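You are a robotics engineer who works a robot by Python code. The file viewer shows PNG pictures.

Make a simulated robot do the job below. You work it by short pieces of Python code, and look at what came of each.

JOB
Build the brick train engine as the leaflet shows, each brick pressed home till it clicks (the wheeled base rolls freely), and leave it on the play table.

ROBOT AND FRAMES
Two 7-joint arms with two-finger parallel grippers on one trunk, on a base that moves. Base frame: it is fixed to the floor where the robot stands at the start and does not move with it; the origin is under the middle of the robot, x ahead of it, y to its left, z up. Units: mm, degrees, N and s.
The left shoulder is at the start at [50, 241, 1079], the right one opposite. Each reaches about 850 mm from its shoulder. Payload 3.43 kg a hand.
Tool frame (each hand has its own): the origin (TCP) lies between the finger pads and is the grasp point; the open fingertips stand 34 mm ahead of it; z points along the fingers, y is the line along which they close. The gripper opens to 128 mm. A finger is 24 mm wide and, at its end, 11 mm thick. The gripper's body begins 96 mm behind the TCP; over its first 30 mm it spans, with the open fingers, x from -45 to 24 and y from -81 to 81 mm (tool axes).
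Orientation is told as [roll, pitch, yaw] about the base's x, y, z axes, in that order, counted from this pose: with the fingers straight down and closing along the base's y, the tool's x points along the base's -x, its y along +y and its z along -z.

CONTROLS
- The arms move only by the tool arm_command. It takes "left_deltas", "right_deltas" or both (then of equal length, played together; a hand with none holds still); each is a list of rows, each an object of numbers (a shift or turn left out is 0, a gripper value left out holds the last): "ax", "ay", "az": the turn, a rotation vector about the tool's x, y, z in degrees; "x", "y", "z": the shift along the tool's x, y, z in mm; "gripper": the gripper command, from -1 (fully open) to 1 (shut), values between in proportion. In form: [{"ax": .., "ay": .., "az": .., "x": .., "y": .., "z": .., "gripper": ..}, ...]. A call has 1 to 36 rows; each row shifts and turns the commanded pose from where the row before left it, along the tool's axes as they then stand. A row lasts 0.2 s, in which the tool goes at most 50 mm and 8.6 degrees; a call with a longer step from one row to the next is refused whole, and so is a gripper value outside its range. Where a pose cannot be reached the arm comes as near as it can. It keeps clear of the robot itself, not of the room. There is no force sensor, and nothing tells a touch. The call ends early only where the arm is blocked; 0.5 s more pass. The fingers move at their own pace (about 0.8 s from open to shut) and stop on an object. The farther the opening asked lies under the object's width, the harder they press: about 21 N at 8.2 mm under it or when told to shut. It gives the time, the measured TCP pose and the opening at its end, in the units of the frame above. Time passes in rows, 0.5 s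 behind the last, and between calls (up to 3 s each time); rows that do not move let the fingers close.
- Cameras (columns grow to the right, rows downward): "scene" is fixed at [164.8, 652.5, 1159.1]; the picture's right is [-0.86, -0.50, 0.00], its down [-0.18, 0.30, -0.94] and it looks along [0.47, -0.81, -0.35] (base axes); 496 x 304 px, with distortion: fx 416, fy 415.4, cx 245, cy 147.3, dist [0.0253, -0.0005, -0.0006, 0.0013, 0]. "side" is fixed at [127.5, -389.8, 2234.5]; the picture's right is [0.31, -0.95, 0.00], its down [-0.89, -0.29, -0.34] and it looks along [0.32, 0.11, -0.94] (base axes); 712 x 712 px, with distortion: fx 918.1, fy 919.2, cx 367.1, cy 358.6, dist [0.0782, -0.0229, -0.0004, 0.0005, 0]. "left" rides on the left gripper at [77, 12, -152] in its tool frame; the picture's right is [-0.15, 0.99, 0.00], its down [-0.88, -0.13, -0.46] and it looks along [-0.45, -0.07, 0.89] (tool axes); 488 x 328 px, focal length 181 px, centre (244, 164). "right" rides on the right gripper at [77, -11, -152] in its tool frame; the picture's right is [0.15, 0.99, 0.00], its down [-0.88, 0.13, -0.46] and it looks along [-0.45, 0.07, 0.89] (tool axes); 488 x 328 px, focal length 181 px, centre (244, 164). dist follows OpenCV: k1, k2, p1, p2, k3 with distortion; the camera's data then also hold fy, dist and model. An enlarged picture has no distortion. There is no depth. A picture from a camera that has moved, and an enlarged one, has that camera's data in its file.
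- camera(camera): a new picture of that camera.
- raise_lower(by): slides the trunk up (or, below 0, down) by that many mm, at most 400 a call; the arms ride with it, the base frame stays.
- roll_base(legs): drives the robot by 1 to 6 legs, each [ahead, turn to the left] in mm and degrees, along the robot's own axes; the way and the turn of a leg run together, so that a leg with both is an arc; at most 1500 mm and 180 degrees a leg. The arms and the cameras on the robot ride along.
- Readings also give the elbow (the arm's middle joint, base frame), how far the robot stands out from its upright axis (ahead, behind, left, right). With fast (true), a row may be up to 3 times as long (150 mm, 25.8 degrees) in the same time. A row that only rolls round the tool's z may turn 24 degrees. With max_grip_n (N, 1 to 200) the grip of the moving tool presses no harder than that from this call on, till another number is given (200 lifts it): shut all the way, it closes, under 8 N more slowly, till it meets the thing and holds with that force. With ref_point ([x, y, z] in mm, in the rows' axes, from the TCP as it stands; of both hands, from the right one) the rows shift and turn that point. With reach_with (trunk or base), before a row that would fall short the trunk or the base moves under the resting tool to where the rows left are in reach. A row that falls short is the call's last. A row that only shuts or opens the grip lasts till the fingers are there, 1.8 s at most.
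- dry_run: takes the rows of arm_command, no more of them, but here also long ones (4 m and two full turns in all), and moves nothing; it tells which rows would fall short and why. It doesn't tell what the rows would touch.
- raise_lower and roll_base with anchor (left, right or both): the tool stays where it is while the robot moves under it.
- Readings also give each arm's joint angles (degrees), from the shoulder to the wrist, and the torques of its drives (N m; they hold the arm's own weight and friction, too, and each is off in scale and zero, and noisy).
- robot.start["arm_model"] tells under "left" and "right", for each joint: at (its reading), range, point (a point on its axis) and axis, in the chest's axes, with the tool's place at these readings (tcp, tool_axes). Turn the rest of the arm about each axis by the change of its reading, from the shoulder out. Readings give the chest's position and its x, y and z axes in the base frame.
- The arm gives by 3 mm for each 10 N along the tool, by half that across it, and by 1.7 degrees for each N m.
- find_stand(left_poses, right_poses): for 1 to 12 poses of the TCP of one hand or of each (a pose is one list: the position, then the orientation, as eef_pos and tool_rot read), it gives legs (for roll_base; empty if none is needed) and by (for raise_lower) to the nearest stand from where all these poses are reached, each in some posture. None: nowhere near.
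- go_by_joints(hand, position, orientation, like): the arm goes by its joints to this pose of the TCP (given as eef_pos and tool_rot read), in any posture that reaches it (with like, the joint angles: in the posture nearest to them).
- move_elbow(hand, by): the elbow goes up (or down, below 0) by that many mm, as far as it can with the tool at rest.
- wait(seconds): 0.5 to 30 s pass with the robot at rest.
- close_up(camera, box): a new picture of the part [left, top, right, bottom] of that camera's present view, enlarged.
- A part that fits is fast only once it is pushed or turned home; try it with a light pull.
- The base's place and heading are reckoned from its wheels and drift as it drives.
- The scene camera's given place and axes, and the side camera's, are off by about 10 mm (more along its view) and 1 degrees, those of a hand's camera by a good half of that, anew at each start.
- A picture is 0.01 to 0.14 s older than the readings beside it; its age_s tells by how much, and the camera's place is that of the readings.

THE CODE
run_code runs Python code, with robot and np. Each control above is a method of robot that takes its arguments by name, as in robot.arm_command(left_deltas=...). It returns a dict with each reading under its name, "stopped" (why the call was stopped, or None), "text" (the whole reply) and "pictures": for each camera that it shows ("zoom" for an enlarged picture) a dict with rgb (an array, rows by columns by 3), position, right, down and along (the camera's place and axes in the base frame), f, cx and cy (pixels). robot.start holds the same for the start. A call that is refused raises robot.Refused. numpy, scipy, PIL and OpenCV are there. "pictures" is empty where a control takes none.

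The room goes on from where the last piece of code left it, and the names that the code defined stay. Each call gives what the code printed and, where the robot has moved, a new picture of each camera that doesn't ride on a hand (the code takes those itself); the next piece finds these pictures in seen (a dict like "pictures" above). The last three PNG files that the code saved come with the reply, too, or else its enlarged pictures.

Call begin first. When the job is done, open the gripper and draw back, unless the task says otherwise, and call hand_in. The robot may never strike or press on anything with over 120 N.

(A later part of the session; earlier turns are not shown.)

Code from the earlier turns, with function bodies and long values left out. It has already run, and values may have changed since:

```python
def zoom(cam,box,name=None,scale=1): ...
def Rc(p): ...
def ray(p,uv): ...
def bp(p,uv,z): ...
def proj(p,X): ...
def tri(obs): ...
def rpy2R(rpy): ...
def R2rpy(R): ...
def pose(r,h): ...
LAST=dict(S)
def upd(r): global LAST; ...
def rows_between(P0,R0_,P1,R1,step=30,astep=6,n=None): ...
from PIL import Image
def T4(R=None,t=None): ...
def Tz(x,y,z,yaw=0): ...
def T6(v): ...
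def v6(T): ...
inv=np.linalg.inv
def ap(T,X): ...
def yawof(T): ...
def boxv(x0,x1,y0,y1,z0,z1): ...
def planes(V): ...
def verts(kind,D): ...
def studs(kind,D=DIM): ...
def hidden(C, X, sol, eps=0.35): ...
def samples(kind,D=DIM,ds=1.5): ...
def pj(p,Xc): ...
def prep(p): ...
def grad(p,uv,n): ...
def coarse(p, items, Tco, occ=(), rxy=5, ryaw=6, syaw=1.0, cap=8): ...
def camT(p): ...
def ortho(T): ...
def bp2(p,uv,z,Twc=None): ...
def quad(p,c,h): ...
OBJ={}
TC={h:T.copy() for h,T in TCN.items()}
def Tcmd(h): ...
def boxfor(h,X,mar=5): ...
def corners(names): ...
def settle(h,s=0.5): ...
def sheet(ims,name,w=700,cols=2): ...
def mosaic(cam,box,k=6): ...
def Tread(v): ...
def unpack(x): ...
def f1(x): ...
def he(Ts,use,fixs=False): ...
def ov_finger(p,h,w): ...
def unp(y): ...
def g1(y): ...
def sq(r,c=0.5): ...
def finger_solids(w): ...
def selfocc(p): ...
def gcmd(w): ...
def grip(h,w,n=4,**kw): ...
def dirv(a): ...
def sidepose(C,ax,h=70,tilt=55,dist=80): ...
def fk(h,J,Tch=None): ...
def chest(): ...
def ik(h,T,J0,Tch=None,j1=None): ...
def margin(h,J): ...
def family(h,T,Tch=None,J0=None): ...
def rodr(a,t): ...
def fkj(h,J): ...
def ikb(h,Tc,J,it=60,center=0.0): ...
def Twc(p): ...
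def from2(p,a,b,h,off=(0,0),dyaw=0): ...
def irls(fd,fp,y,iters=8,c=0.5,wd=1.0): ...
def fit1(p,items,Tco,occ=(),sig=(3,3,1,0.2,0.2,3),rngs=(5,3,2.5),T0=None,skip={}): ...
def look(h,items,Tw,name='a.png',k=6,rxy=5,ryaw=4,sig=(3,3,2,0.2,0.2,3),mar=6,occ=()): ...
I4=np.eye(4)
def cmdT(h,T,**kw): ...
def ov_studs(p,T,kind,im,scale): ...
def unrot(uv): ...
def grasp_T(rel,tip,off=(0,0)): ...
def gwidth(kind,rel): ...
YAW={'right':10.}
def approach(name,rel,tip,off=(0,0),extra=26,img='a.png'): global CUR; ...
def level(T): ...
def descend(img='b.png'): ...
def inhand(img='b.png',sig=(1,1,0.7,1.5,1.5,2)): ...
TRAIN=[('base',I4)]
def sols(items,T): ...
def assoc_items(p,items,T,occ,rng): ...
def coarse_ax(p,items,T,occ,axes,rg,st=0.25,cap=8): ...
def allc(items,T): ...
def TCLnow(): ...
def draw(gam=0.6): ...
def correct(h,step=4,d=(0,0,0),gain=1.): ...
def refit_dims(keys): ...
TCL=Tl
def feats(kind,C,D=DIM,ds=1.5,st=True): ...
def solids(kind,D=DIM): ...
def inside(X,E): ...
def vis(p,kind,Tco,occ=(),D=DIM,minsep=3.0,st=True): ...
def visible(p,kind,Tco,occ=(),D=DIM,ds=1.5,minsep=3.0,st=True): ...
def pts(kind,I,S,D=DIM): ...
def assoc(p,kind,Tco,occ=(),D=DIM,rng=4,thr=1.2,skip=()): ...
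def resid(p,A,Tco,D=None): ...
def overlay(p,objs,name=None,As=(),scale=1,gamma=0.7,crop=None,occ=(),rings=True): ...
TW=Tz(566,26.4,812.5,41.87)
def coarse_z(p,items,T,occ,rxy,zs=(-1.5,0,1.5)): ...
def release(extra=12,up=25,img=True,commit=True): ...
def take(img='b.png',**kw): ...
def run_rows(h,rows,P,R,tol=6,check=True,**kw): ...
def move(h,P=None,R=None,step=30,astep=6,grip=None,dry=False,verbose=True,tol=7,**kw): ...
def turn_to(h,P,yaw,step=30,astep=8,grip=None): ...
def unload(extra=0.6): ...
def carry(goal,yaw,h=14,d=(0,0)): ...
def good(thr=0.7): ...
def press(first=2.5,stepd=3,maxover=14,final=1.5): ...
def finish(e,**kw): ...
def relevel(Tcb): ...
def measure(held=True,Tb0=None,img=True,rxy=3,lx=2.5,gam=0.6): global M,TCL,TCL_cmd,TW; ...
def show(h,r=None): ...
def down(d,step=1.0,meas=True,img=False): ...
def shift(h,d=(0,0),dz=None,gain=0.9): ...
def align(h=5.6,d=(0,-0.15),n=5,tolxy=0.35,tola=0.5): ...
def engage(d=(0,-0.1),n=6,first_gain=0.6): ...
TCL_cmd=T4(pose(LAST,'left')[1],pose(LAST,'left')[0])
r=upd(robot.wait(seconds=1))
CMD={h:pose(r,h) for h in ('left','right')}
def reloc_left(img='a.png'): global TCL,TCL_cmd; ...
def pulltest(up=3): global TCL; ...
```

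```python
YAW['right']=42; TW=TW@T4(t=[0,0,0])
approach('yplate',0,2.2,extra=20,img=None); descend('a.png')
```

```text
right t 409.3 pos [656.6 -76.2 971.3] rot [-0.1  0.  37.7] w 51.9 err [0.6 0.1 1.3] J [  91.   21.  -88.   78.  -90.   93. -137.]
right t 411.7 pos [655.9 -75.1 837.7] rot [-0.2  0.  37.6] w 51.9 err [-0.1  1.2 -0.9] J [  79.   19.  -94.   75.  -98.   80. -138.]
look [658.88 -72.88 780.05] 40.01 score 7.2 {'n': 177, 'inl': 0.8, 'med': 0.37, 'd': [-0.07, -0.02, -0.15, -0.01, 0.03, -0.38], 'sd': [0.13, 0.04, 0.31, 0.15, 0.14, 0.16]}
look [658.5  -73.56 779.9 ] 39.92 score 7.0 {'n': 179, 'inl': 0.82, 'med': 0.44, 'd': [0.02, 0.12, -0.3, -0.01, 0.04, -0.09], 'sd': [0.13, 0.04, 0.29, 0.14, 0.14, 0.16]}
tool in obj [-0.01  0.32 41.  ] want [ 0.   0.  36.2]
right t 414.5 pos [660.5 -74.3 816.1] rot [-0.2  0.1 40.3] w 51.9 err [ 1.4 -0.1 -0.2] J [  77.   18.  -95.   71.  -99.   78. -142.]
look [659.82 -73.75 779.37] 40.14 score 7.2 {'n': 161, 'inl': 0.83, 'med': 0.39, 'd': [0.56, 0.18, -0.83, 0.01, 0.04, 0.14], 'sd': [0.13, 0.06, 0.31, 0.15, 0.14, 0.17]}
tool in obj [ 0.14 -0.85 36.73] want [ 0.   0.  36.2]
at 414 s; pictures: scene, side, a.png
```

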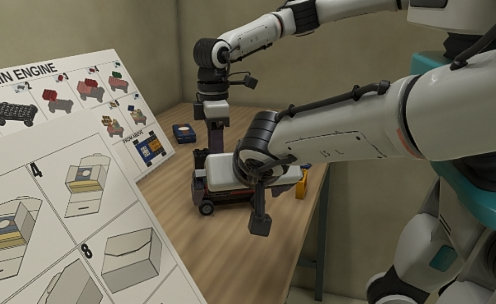

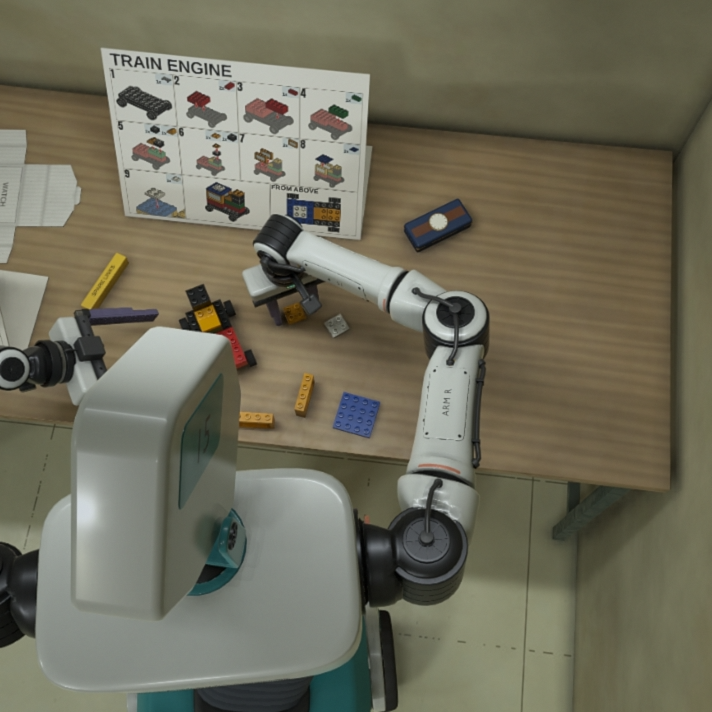

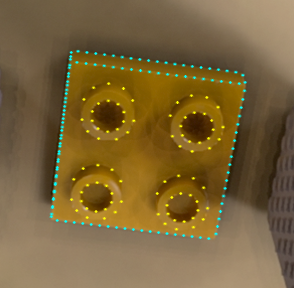

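```python
move('right',CMD['right'][0]-[0,0,0.8],verbose=False); settle('right',0.5)
p,Tf,Tn=look('right',[('p22',I4)],OBJ['yplate'][1],name=None,sig=(3,3,0.7,0.15,0.15,3),rxy=2.5,ryaw=2); CUR['Tf']=Tf; print(inv(TC['right']@Tf)[:3,3])
take('a.png')
carry(Tz(48,0,77.0,0),42.2,h=13); e=measure(); print(v6(inv(CUR['G'])@inv(TC['right']@CUR['Tf'])))
```

```text
look [659.64 -73.89 779.53] 40.12 score 7.2 {'n': 161, 'inl': 0.79, 'med': 0.44, 'd': [0.33, 0.19, -0.67, -0.0, 0.05, 0.11], 'sd': [0.13, 0.06, 0.31, 0.14, 0.14, 0.16]}
[ 0.08 -0.89 35.87]
right width 30.7
right t 418.3 pos [658.8 -74.6 846.6] rot [-0.2  0.1 40.3] w 30.7 err [-0.3 -0.4  1.1] J [  80.   19.  -94.   74.  -97.   81. -141.]
in hand {'n': 144, 'inl': 0.8, 'med': 0.27, 'd': [0.07, -1.19, -0.27, -0.03, 0.41, -0.03], 'sd': [0.13, 0.08, 0.29, 0.35, 0.25, 0.18]}
 tool vs wanted grasp [ 0.25  0.28  0.06  0.17 -0.36 -0.21]
right t 421.4 pos [600.9  60.3 970.6] rot [-0.2  0.  42.3] w 30.7 err [ 0.7 -0.1  0.6] J [  92.   -6.  -88.   54.  -90.   93. -140.]
right t 423.2 pos [599.6  60.3 938.7] rot [-0.1 -0.1 42.3] w 30.7 err [-0.6 -0.1  0.8] J [  89.   -6.  -90.   54.  -92.   90. -140.]
  GOAL xyz [-1.59 -0.12 14.77] rot [-0.13 -0.    0.15] | fit [(1005, 0.75), (788, 0.7), (141, 0.96), (39, 0.64)] dL [0.06 0.26 0.04] slip [-0.1  -0.04  0.21]
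[-0.06  0.29  0.27  0.11 -0.05 -0.18]
at 423 s; pictures: scene, side, a.png, m.png
```

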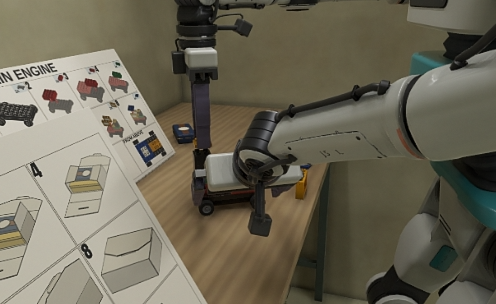

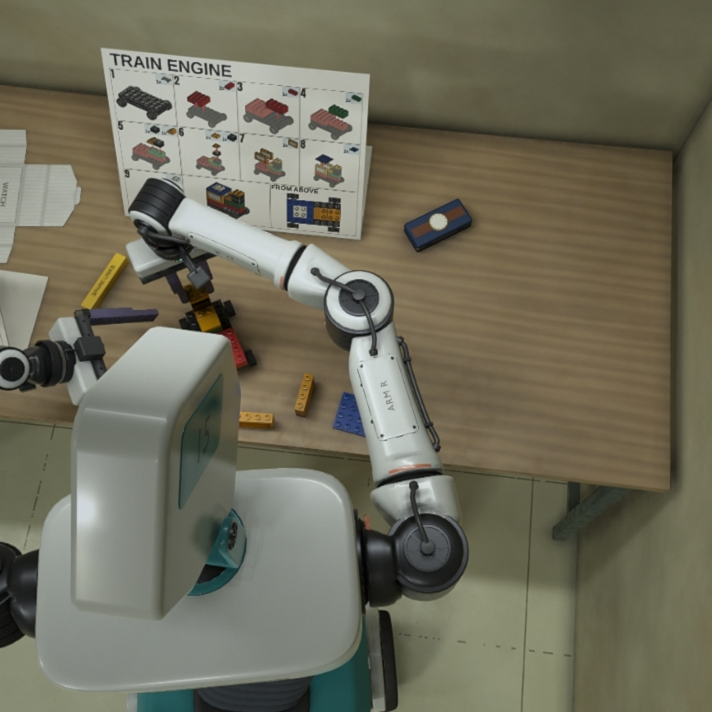

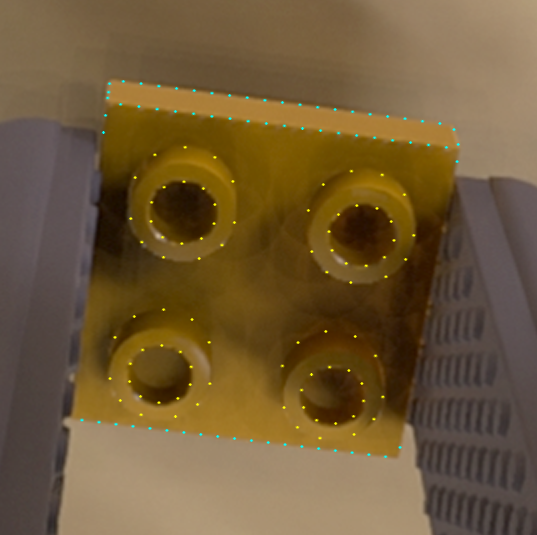

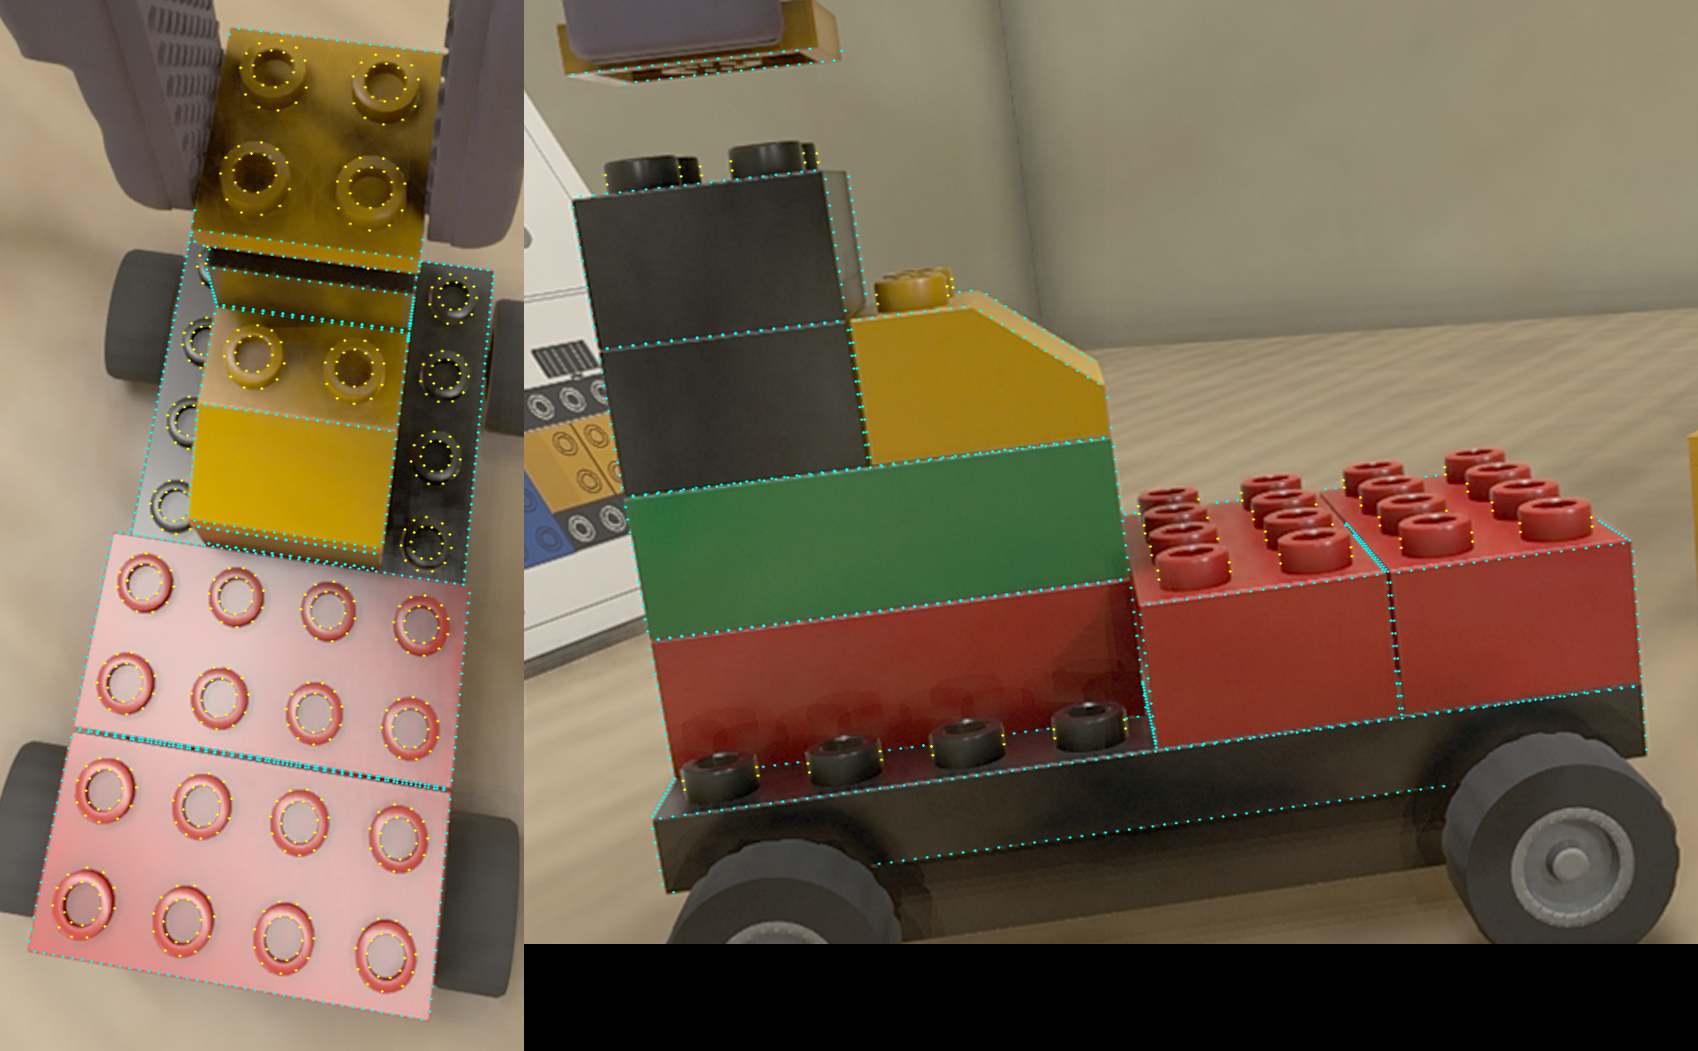

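```python
shift(7,d=(0,-0.1),gain=0.8); e=measure(img=False)
if engage(d=(0.05,-0.1),first_gain=0.6) and press(first=2.5,stepd=2.5,final=2.5): pulltest(); release()
```

```text
right t 425.9 pos [599.9  60.7 931. ] rot [-0.1  0.  42.3] w 30.7 err [-1.3 -0.6  0.8] J [  88.   -6.  -90.   54.  -92.   89. -140.]
  GOAL xyz [-0.79 -0.17  6.31] rot [-0.23  0.05  0.16] | fit [(1036, 0.78), (787, 0.7), (142, 0.96), (48, 0.6)] dL [-0.   -0.06 -0.02] slip [ 0.03  0.   -0.05]
right t 427.9 pos [601.   62.3 927.2] rot [-0.2 -0.1 42.3] w 30.7 err [-0.5  0.7  0.3] J [  88.   -6.  -90.   53.  -92.   89. -140.]
  GOAL xyz [0.21 0.15 3.14] rot [-0.3  -0.01 -0.15] | fit [(1042, 0.75), (792, 0.7), (140, 0.94), (26, 0.77)] dL [0.25 0.18 0.01] slip [-0.05 -0.02  0.13]
ENGAGED
right t 429.3 pos [601.   62.2 927. ] rot [-0.1 -0.1 42.3] w 30.7 err [-0.5  0.6  2.6] J [  88.   -6.  -90.   53.  -92.   89. -140.]
  GOAL xyz [0.24 0.15 2.97] rot [-0.27  0.01 -0.16] | fit [(1042, 0.78), (792, 0.7), (143, 0.94), (26, 0.65)] dL [-0.02  0.03 -0.1 ] slip [ 0.01  0.01 -0.05]
right t 430.7 pos [600.5  61.9 927. ] rot [-0.1 -0.2 42.3] w 30.7 err [-1.   0.3  5.1] J [  87.   -6.  -90.   53.  -92.   88. -140.]
  GOAL xyz [0.23 0.12 2.4 ] rot [-0.26 -0.15 -0.17] | fit [(1040, 0.78), (788, 0.69), (143, 0.94), (26, 0.73)] dL [ 0.74 -0.04 -0.12] slip [-0.01 -0.03  0.05]
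right t 432.0 pos [601.3  61.7 924.3] rot [-0.1 -0.2 42.3] w 30.7 err [-0.2  0.1  4.9] J [  87.   -6.  -90.   53.  -92.   88. -140.]
  GOAL xyz [ 0.32  0.16 -0.1 ] rot [-0.2  -0.15 -0.15] | fit [(1040, 0.77), (782, 0.72), (141, 0.95), (29, 0.62)] dL [-0.01 -0.24 -0.14] slip [ 0.08  0.03 -0.08]
right t 433.4 pos [600.9  61.3 924.2] rot [-0.2 -0.1 42.3] w 30.7 err [-0.6 -0.3  7.3] J [  87.   -6.  -90.   53.  -92.   88. -140.]
HOME
right t 435.0 pos [600.8  60.5 924. ] rot [-0.1 -0.1 42.3] w 30.7 err [-0.7 -1.1  0.4] J [  87.   -6.  -90.   53.  -92.   88. -140.]
  GOAL xyz [ 0.27  0.09 -0.16] rot [-0.29 -0.08 -0.17] | fit [(1038, 0.75), (779, 0.75), (142, 0.96), (31, 0.74)] dL [-1.82 -0.2   0.29] slip [-0.03 -0.01  0.07]
right t 436.4 pos [602.6  59.8 925.6] rot [-0.1  0.  42.5] w 30.7 err [ 1.1 -1.8 -1. ] J [  87.   -6.  -90.   53.  -92.   88. -140.]
  GOAL xyz [ 0.29  0.1  -0.1 ] rot [-0.3   0.02 -0.14] | fit [(1037, 0.77), (775, 0.71), (143, 0.97), (30, 0.63)] dL [ 1.4  -0.49  1.77] slip [-0.01 -0.01  0.03]
PULL: train rose 1.77 gap -0.1
right t 438.0 pos [601.2  61.  923.9] rot [-0.2  0.  42.3] w 30.7 err [-0.3 -0.6  0.6] J [  87.   -6.  -90.   53.  -92.   88. -140.]
right width 44.0
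right t 440.8 pos [601.1  61.  946.8] rot [-0.2  0.  42.3] w 44.0 err [-0.4 -0.6 -1.5] J [  90.   -6.  -89.   53.  -91.   90. -140.]
  GOAL xyz [ 0.22  0.07 -0.02] rot [ 0.03  0.23 -0.03] | fit [(1071, 0.73), (778, 0.72), (178, 0.94), (57, 0.74)] dL [ 0.23 -0.47  0.1 ] slip 
placed yplate 8
at 441 s; pictures: scene, side, m.png
```

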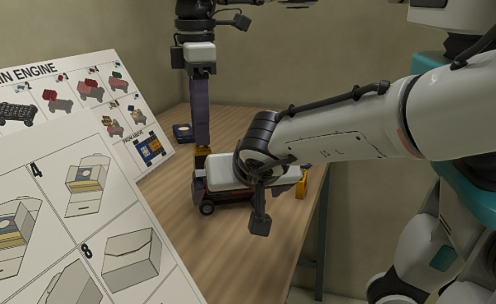

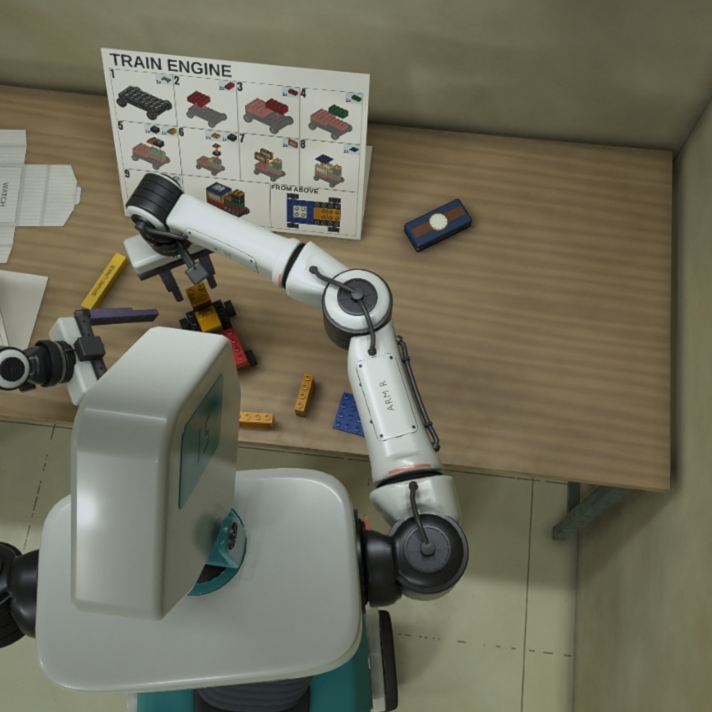

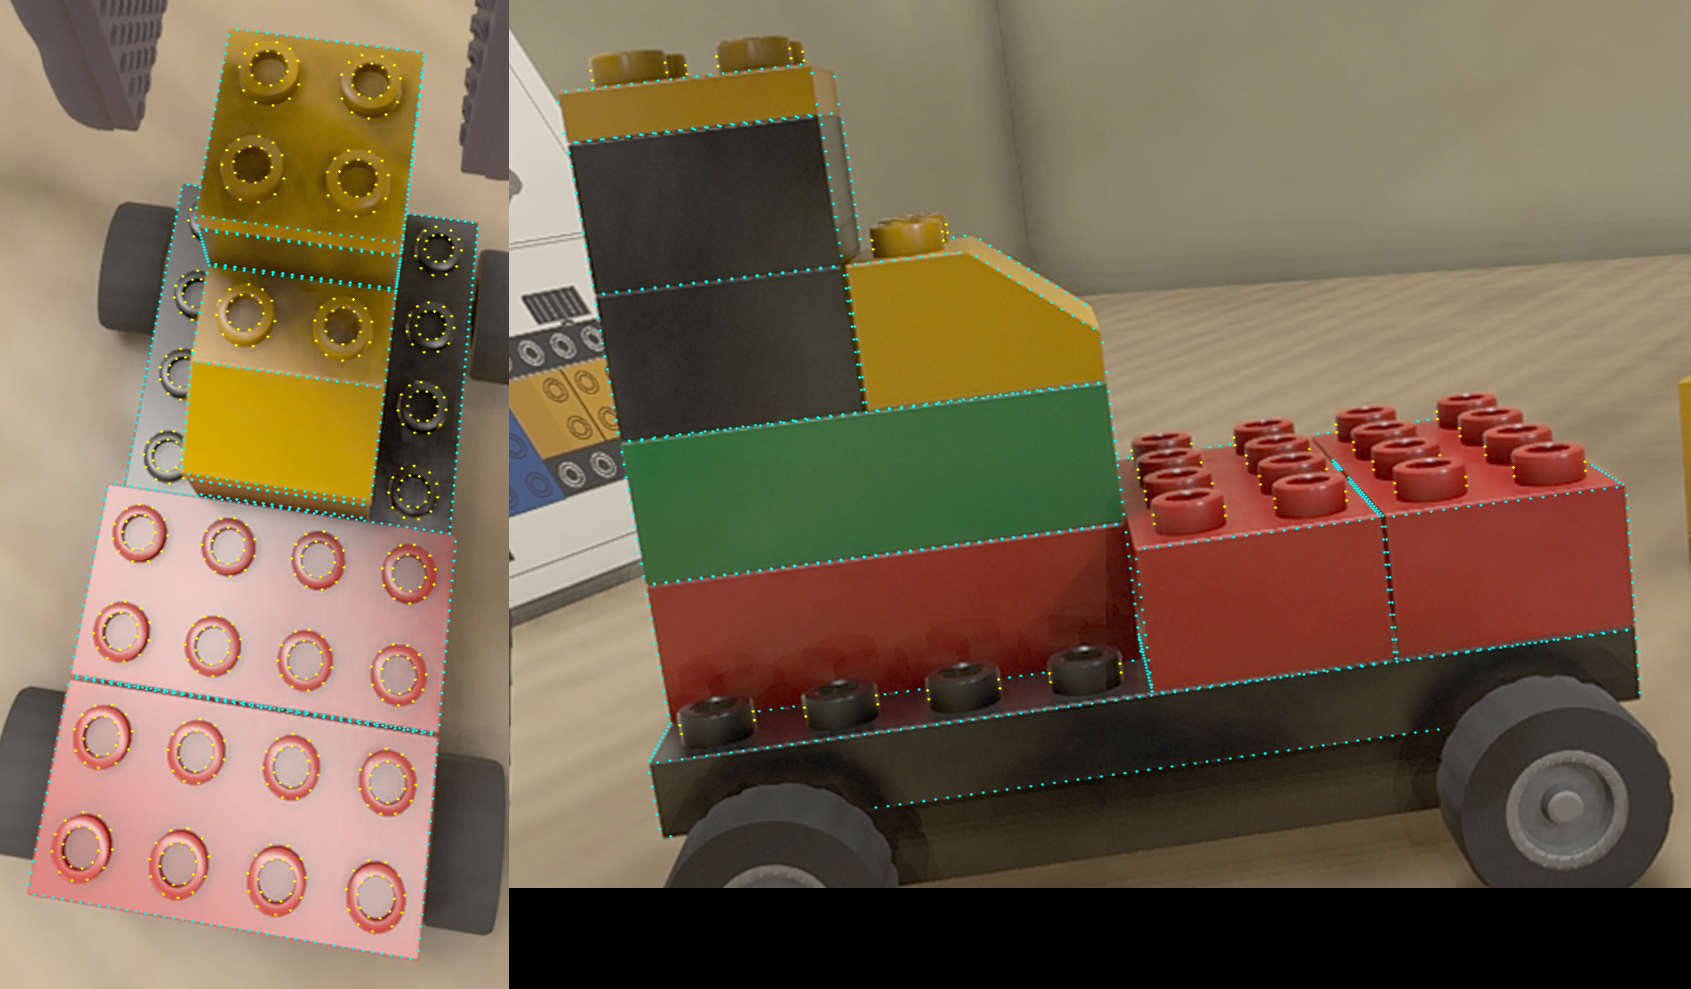

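```python
YAW['right']=42.3; SAFE=975
approach('win1',0,18,extra=22,img=None); descend('a.png'); take('b.png');
```

```text
right t 443.4 pos [ 514.7 -146.9  977.4] rot [ 0.  -0.2  4.8] w 37.5 err [-3.8 -2.5  2.4] J [ 91.  34. -87. 118. -87.  93. -77.]
right t 445.6 pos [ 517.6 -144.4  872.2] rot [-0.3 -0.1  4.8] w 37.5 err [-0.9  0.   1.6] J [  81.   33.  -94.  116. -101.   85.  -78.]
look [ 520.48 -142.68  779.16] 4.95 score 7.6 {'n': 241, 'inl': 0.75, 'med': 0.43, 'd': [0.11, -0.08, -1.04, 0.07, 0.09, 0.2], 'sd': [0.1, 0.04, 0.26, 0.07, 0.1, 0.07]}
look [ 521.47 -143.89  779.28] 4.8 score 7.3 {'n': 272, 'inl': 0.69, 'med': 0.48, 'd': [0.23, -0.19, -0.92, -0.16, 0.06, -0.15], 'sd': [0.1, 0.03, 0.19, 0.06, 0.09, 0.05]}
tool in obj [ 0.65 -1.73 54.02] want [ 0.  0. 52.]
right t 448.5 pos [ 520.6 -142.4  831.2] rot [-0.3 -0.1  4.8] w 37.5 err [ 0.  -1.5 -0.3] J [  77.   32.  -97.  113. -106.   82.  -79.]
look [ 520.7  -142.69  779.46] 4.96 score 7.3 {'n': 258, 'inl': 0.65, 'med': 0.58, 'd': [0.27, 0.03, -0.74, -0.09, 0.08, 0.0], 'sd': [0.08, 0.03, 0.18, 0.06, 0.09, 0.05]}
tool in obj [-0.15  0.21 51.74] want [ 0.  0. 52.]
right width 14.4
right t 451.0 pos [ 520.6 -142.3  862. ] rot [-0.3 -0.1  4.8] w 14.4 err [ 0.  -1.4  0.5] J [  80.   32.  -95.  114. -102.   84.  -79.]
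in hand {'n': 178, 'inl': 0.67, 'med': 0.48, 'd': [-0.04, -0.17, 0.1, 0.01, -0.03, -0.22], 'sd': [0.1, 0.09, 0.22, 0.12, 0.11, 0.07]}
 tool vs wanted grasp [ 0.08  0.39  0.36  0.22 -0.15 -0.06]
at 451 s; pictures: scene, side, a.png, b.png
```

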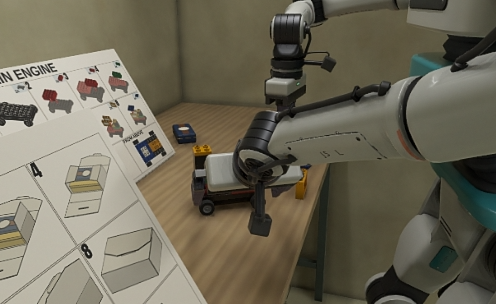

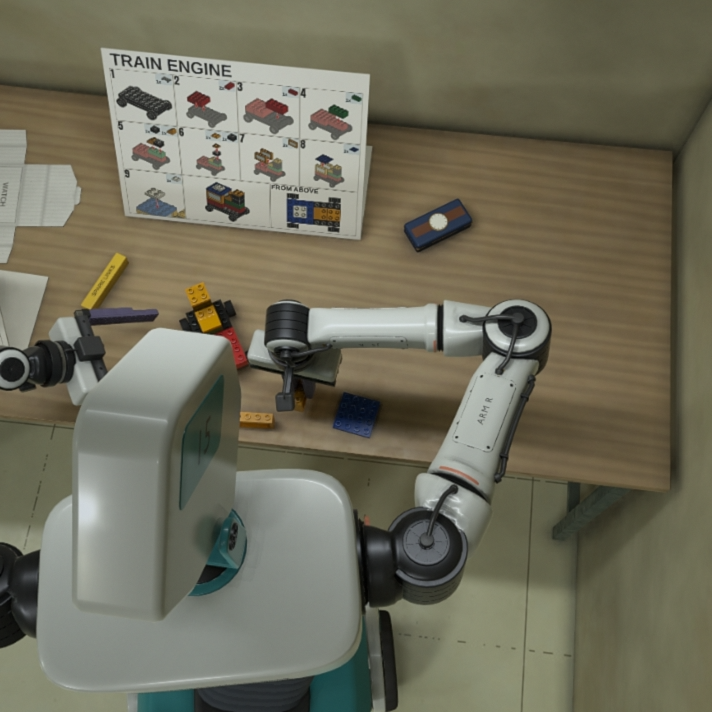

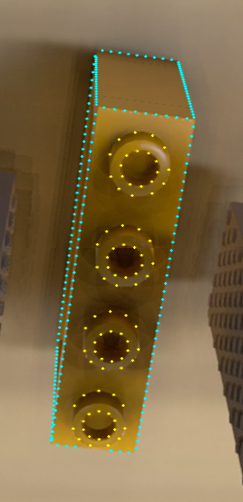

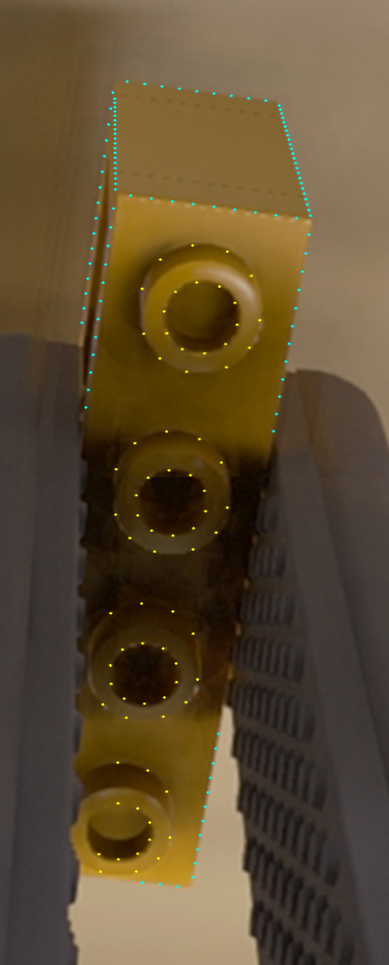

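```python
YAW['right']=4.8; CUR['stiff']=0.4
carry(Tz(-32,-24,19.35,0),42.3,h=15,d=(-3.5,-3.5)); e=measure()
```

```text
right t 453.7 pos [557.2 -18.1 975.6] rot [-0.3  0.  42.2] w 14.4 err [ 0.4 -1.4  0.6] J [  92.   11.  -87.   85.  -89.   94. -125.]
right t 456.2 pos [555.9 -18.3 897.5] rot [-0.3  0.1 42.7] w 14.4 err [-0.9 -1.6 -0.3] J [  85.   11.  -92.   86.  -95.   87. -125.]
  GOAL xyz [-6.35 -4.32 15.2 ] rot [-0.41  0.38  0.04] | fit [(568, 0.91), (835, 0.67), (176, 0.81), (86, 0.87)] dL [0.09 0.01 0.05] slip [-0.09 -0.09 -0.16]
at 456 s; pictures: scene, side, m.png
```

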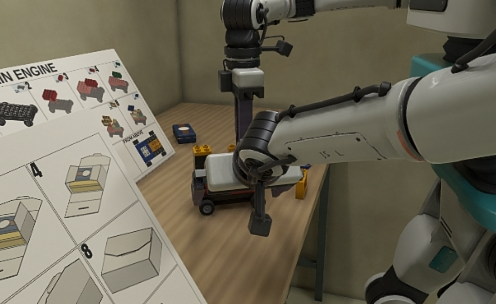

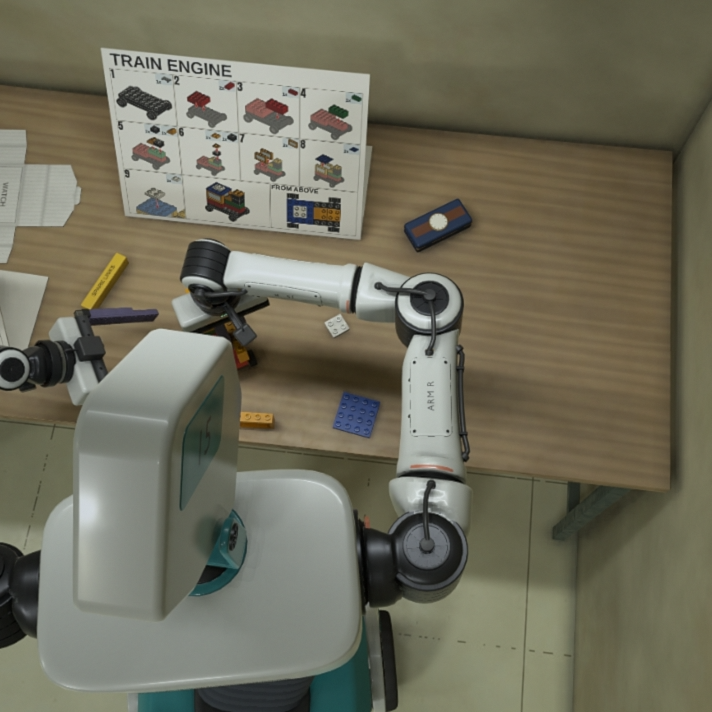

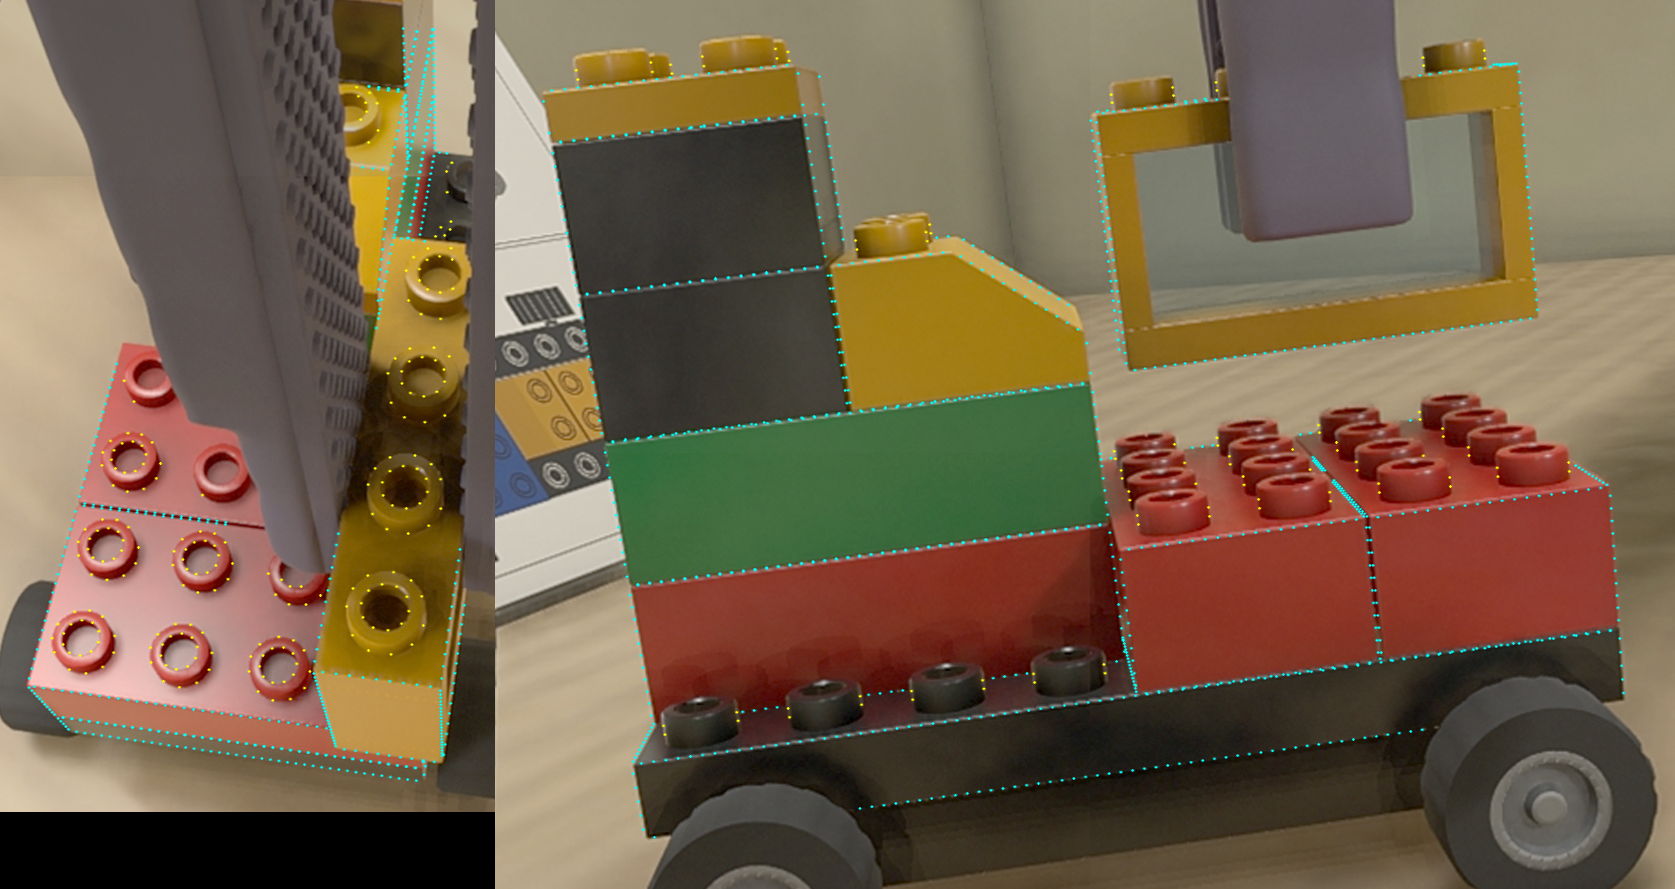

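```python
correct(7.5,d=(-0.8,-0.8,0)); e=measure(img=False)
shift(6,d=(-0.2,-0.2),gain=0.7); e=measure()
```

```text
right t 457.7 pos [558.1 -11.9 889.2] rot [ 0.  -0.5 42.5] w 14.4 err [-0.4 -1.1 -0.9] J [  84.   10.  -92.   84.  -96.   86. -125.]
  GOAL xyz [ 0.12 -0.81  7.59] rot [ 0.18 -0.24  0.21] | fit [(592, 0.85), (836, 0.68), (178, 0.79), (83, 0.9)] dL [-0.01 -0.09 -0.  ] slip [-0.06  0.13  0.28]
right t 459.8 pos [558.6 -11.9 888.6] rot [ 0.  -0.4 42.6] w 14.4 err [ 0.5 -1.2  0.1] J [  84.   10.  -92.   84.  -96.   86. -125.]
  GOAL xyz [ 0.01 -0.22  6.31] rot [ 0.31 -0.24  0.28] | fit [(594, 0.83), (840, 0.64), (178, 0.79), (83, 0.83)] dL [-0.02 -0.06 -0.06] slip [ 0.02  0.08 -0.01]
at 460 s; pictures: scene, side, m.png
```

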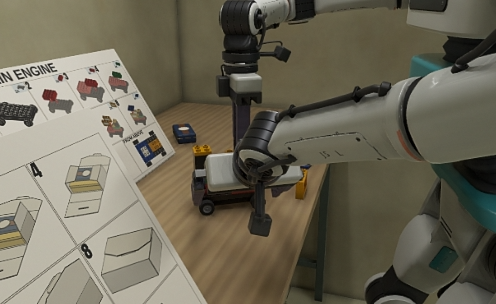

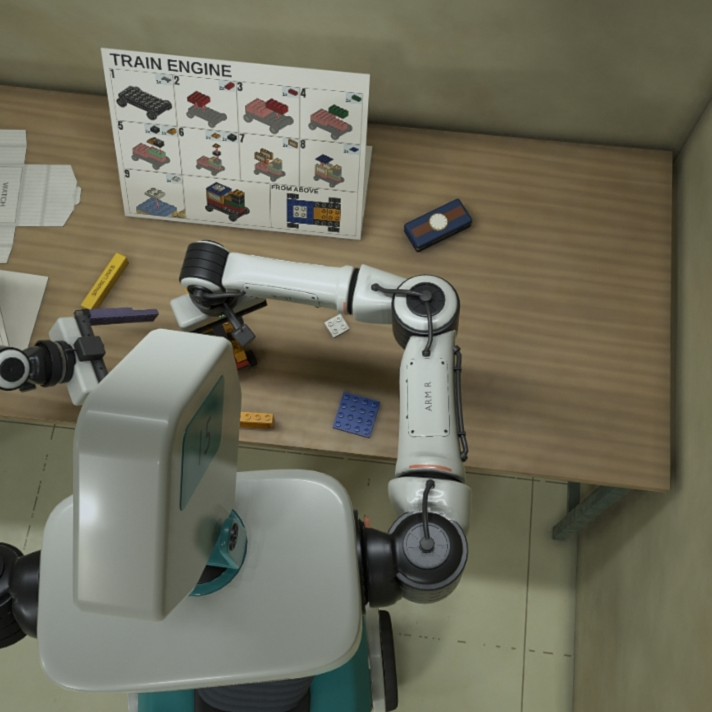

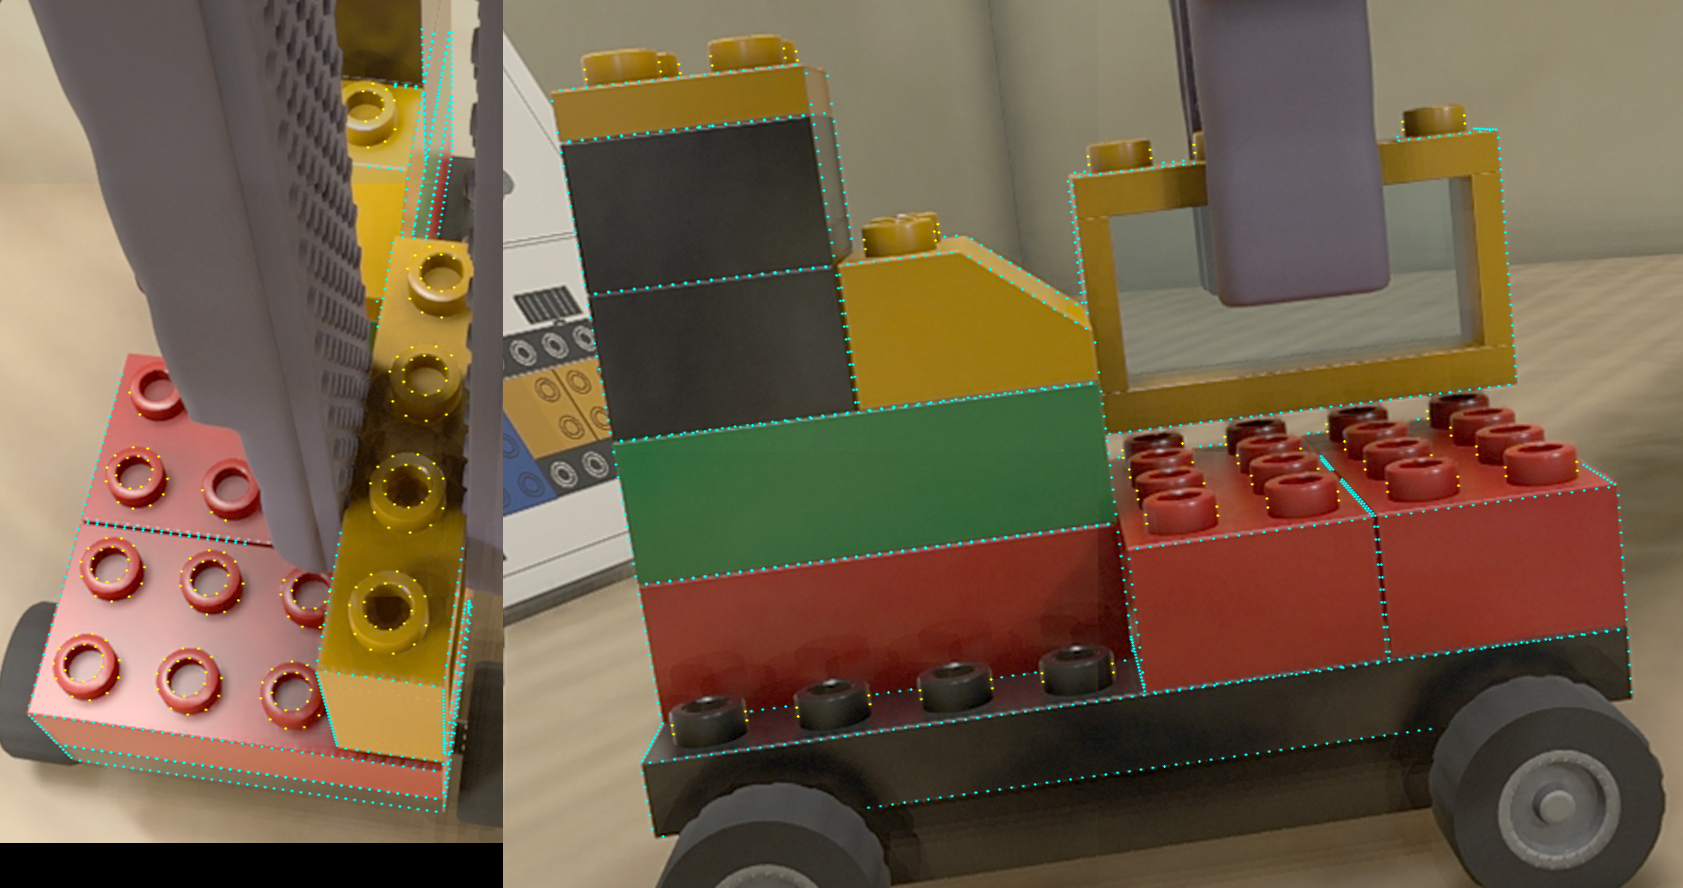

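```python
if engage(d=(0,-0.05),first_gain=0.5) and press(first=2.5,stepd=2.5,final=3.0): unload(); measure(img=False); release(extra=10,up=30)
```

```text
right t 461.8 pos [558.7 -10.9 886.1] rot [-0.1 -0.4 42.6] w 14.4 err [ 0.7 -0.3  0.9] J [  84.   10.  -92.   84.  -96.   86. -125.]
  GOAL xyz [ 0.02 -0.04  3.57] rot [ 0.16 -0.23  0.11] | fit [(600, 0.83), (831, 0.67), (179, 0.78), (63, 0.9)] dL [ 0.06 -0.01  0.06] slip [ 0.01 -0.04 -0.02]
ENGAGED
right t 463.1 pos [558.7 -11.2 885.7] rot [-0.1 -0.4 42.5] w 14.4 err [ 0.7 -0.6  3. ] J [  84.   10.  -92.   84.  -96.   86. -125.]
  GOAL xyz [0.03 0.03 3.05] rot [ 0.05 -0.23  0.08] | fit [(594, 0.85), (834, 0.68), (178, 0.83), (73, 0.71)] dL [ 1.33 -0.08 -0.03] slip [-0.06 -0.03  0.13]
right t 464.5 pos [558.8 -11.2 885.3] rot [ 0.  -0.6 42.5] w 14.4 err [ 0.8 -0.6  5.1] J [  84.   10.  -92.   84.  -96.   86. -125.]
  GOAL xyz [0.03 0.04 2.58] rot [ 0.09 -0.36  0.08] | fit [(591, 0.86), (823, 0.72), (180, 0.83), (72, 0.76)] dL [ 0.29 -0.1  -0.13] slip [-0.   -0.02 -0.06]
right t 465.8 pos [559.3 -11.6 882.8] rot [ 0.  -0.6 42.5] w 14.4 err [ 1.3 -1.   5.1] J [  84.   10.  -92.   84.  -97.   85. -125.]
  GOAL xyz [0.06 0.02 0.8 ] rot [ 0.16 -0.52  0.13] | fit [(596, 0.83), (826, 0.72), (175, 0.79), (72, 0.79)] dL [-0.49  0.03 -0.1 ] slip [0.05 0.02 0.11]
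right t 467.2 pos [559.1 -10.7 883.1] rot [ 0.  -0.6 42.5] w 14.4 err [ 1.1 -0.1  7.9] J [  83.   10.  -92.   83.  -96.   85. -126.]
  GOAL xyz [ 0.13  0.11 -0.2 ] rot [ 0.19 -0.36  0.06] | fit [(585, 0.85), (820, 0.7), (177, 0.83), (67, 0.73)] dL [ 1.22  0.02 -0.05] slip [ 0.06  0.09 -0.42]
right t 468.5 pos [559.5 -10.3 882.8] rot [ 0.  -0.9 42.5] w 14.4 err [ 1.5  0.3 10.6] J [  83.   10.  -92.   83.  -97.   85. -126.]
HOME
right t 470.5 pos [557.5 -10.1 882.6] rot [ 0.  -0.4 42.5] w 14.4 err [-0.5  0.5  0.4] J [  84.   10.  -92.   84.  -96.   86. -125.]
  GOAL xyz [ 0.17  0.05 -0.33] rot [0.07 0.09 0.15] | fit [(587, 0.85), (818, 0.7), (178, 0.79), (59, 0.76)] dL [-3.15  1.    1.22] slip [-0.29 -0.09  0.11]
right width 25.5
right t 473.3 pos [558.5 -12.1 913.1] rot [ 0.  -0.4 42.5] w 25.5 err [ 0.5 -1.5  0.9] J [  86.   10.  -90.   85.  -94.   88. -125.]
  GOAL xyz [ 0.13  0.01 -0.37] rot [-0.02 -0.12 -0.08] | fit [(872, 0.81), (825, 0.71), (249, 0.78), (91, 0.85)] dL [ 0.14 -0.72 -1.14] slip 
placed win1 9
at 473 s; pictures: scene, side, m.png
```

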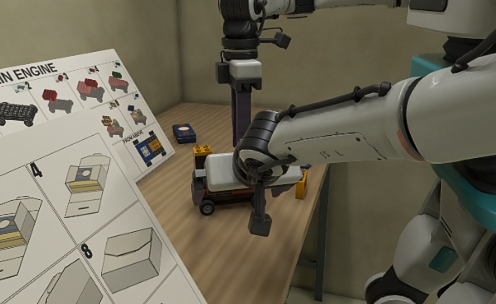

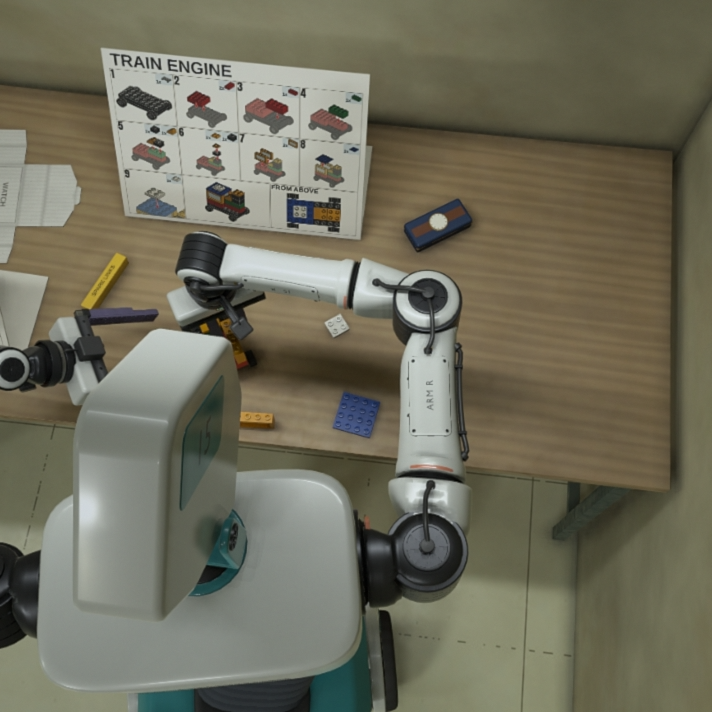

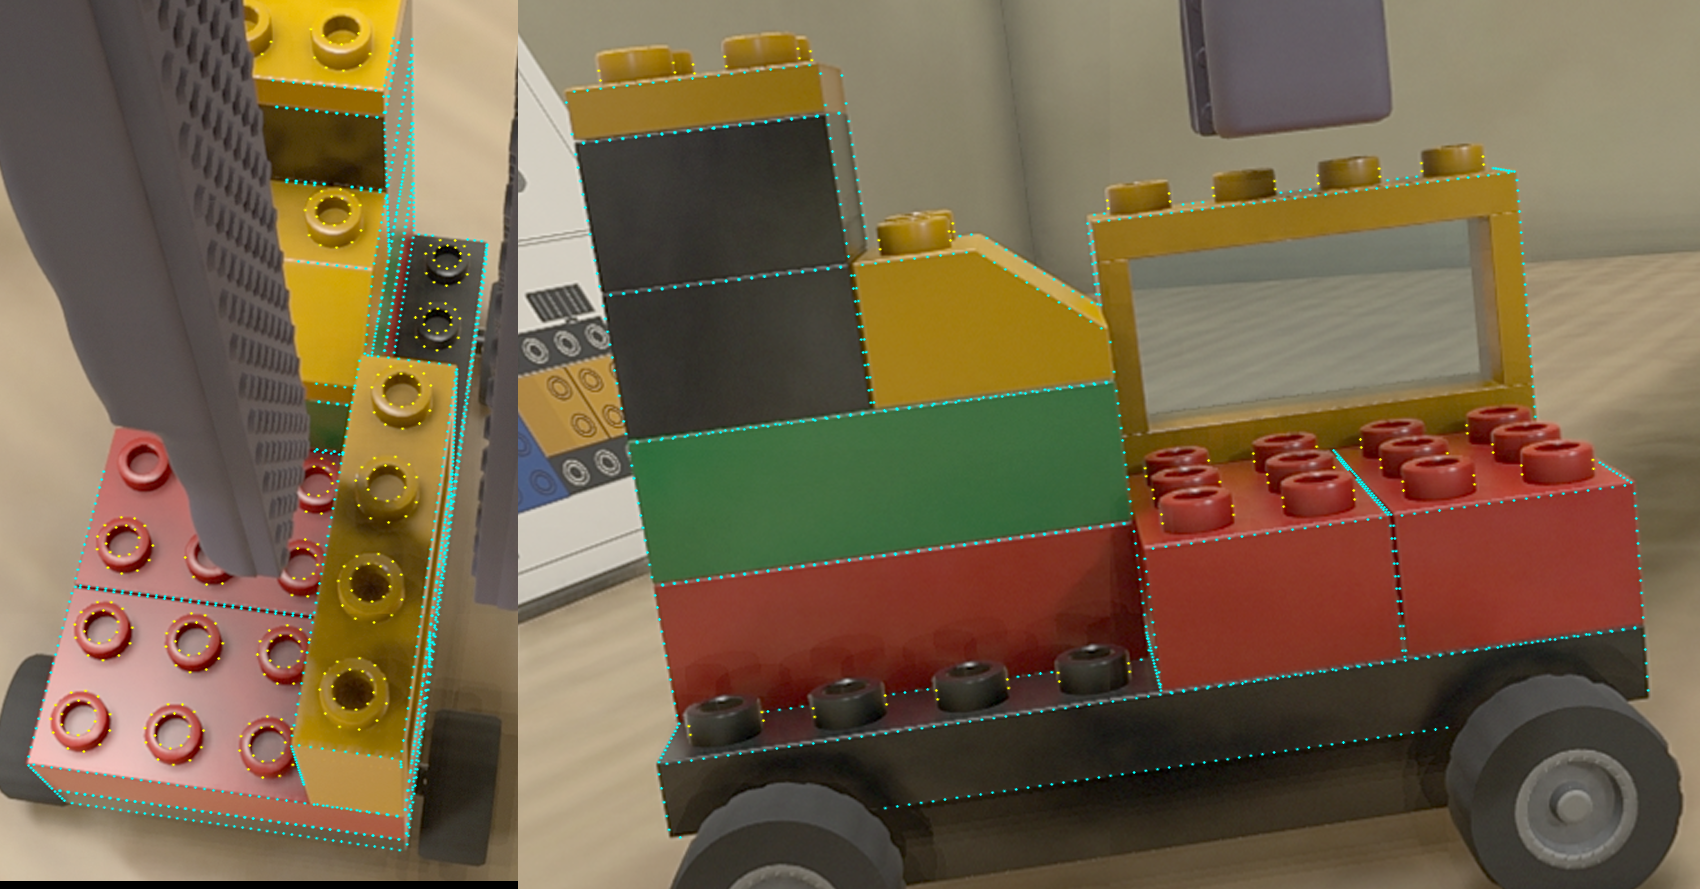

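```python
YAW['right']=42.5
approach('win2',-180,18,extra=22,img='a.png'); descend(None); take('b.png'); CUR['stiff']=0.4
YAW['right']=R2rpy(CMD['right'][1])[2]
carry(Tz(-32,24,19.3,180),42.4,h=15,d=(-3.5,3.5)); e=measure()
```

```text
right t 477.7 pos [454.6 -81.5 975.8] rot [  0.   -0.3 -75.6] w 37.5 err [ 0.9 -0.6  0.8] J [ 93.  17. -87. 114. -86.  93.  15.]
right t 479.9 pos [453.  -83.2 871. ] rot [  0.2  -0.2 -75.3] w 37.5 err [-0.7 -2.3  0.4] J [  83.   18.  -97.  113. -100.   84.   15.]
look [454.12 -77.77 779.9 ] 104.93 score 7.6 {'n': 240, 'inl': 0.79, 'med': 0.25, 'd': [-0.15, -0.02, -0.3, -0.07, -0.06, 0.29], 'sd': [0.09, 0.04, 0.25, 0.07, 0.1, 0.06]}
look [454.34 -78.78 779.51] 104.94 score 7.6 {'n': 271, 'inl': 0.77, 'med': 0.27, 'd': [-0.29, 0.1, -0.69, 0.01, -0.02, 0.01], 'sd': [0.09, 0.03, 0.2, 0.06, 0.09, 0.05]}
tool in obj [ 1.91  0.17 56.39] want [ 0.  0. 52.]
right t 482.9 pos [455.  -77.7 833.3] rot [  0.1  -0.3 -74.8] w 37.5 err [-0.3 -0.5  2.2] J [  79.   16. -101.  109. -105.   81.   13.]
look [454.97 -78.7  780.35] 104.95 score 7.5 {'n': 271, 'inl': 0.74, 'med': 0.28, 'd': [-0.02, 0.17, 0.15, 0.08, 0.02, 0.02], 'sd': [0.09, 0.03, 0.2, 0.06, 0.09, 0.05]}
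tool in obj [ 0.94 -0.21 52.95] want [ 0.  0. 52.]
right width 14.5
right t 485.5 pos [456.1 -77.6 860.5] rot [  0.1  -0.3 -74.8] w 14.5 err [ 0.8 -0.4 -0.6] J [  82.   16.  -98.  111. -101.   84.   14.]
in hand {'n': 175, 'inl': 0.75, 'med': 0.31, 'd': [0.04, -0.21, -0.06, -0.46, 0.01, 0.19], 'sd': [0.09, 0.06, 0.21, 0.09, 0.1, 0.07]}
 tool vs wanted grasp [ 0.88  0.43 -1.01  0.28 -0.26 -0.06]
right t 490.1 pos [519.6  23.3 975.7] rot [-0.3  0.1 42.6] w 14.5 err [ 0.4 -0.7  0.7] J [  92.    2.  -86.   81.  -89.   94. -121.]
right t 492.5 pos [519.   23.9 899.9] rot [-0.3  0.  42.4] w 14.5 err [-0.2 -0.1  0.8] J [  85.    2.  -92.   81.  -95.   87. -120.]
  GOAL xyz [-4.52  3.99 16.77] rot [-0.08  0.12 -0.19] | fit [(681, 0.84), (843, 0.69), (178, 0.86), (130, 0.85)] dL [ 0.03  0.13 -0.01] slip [0.2  0.07 0.79]
at 493 s; pictures: scene, side, a.png, b.png, m.png
```

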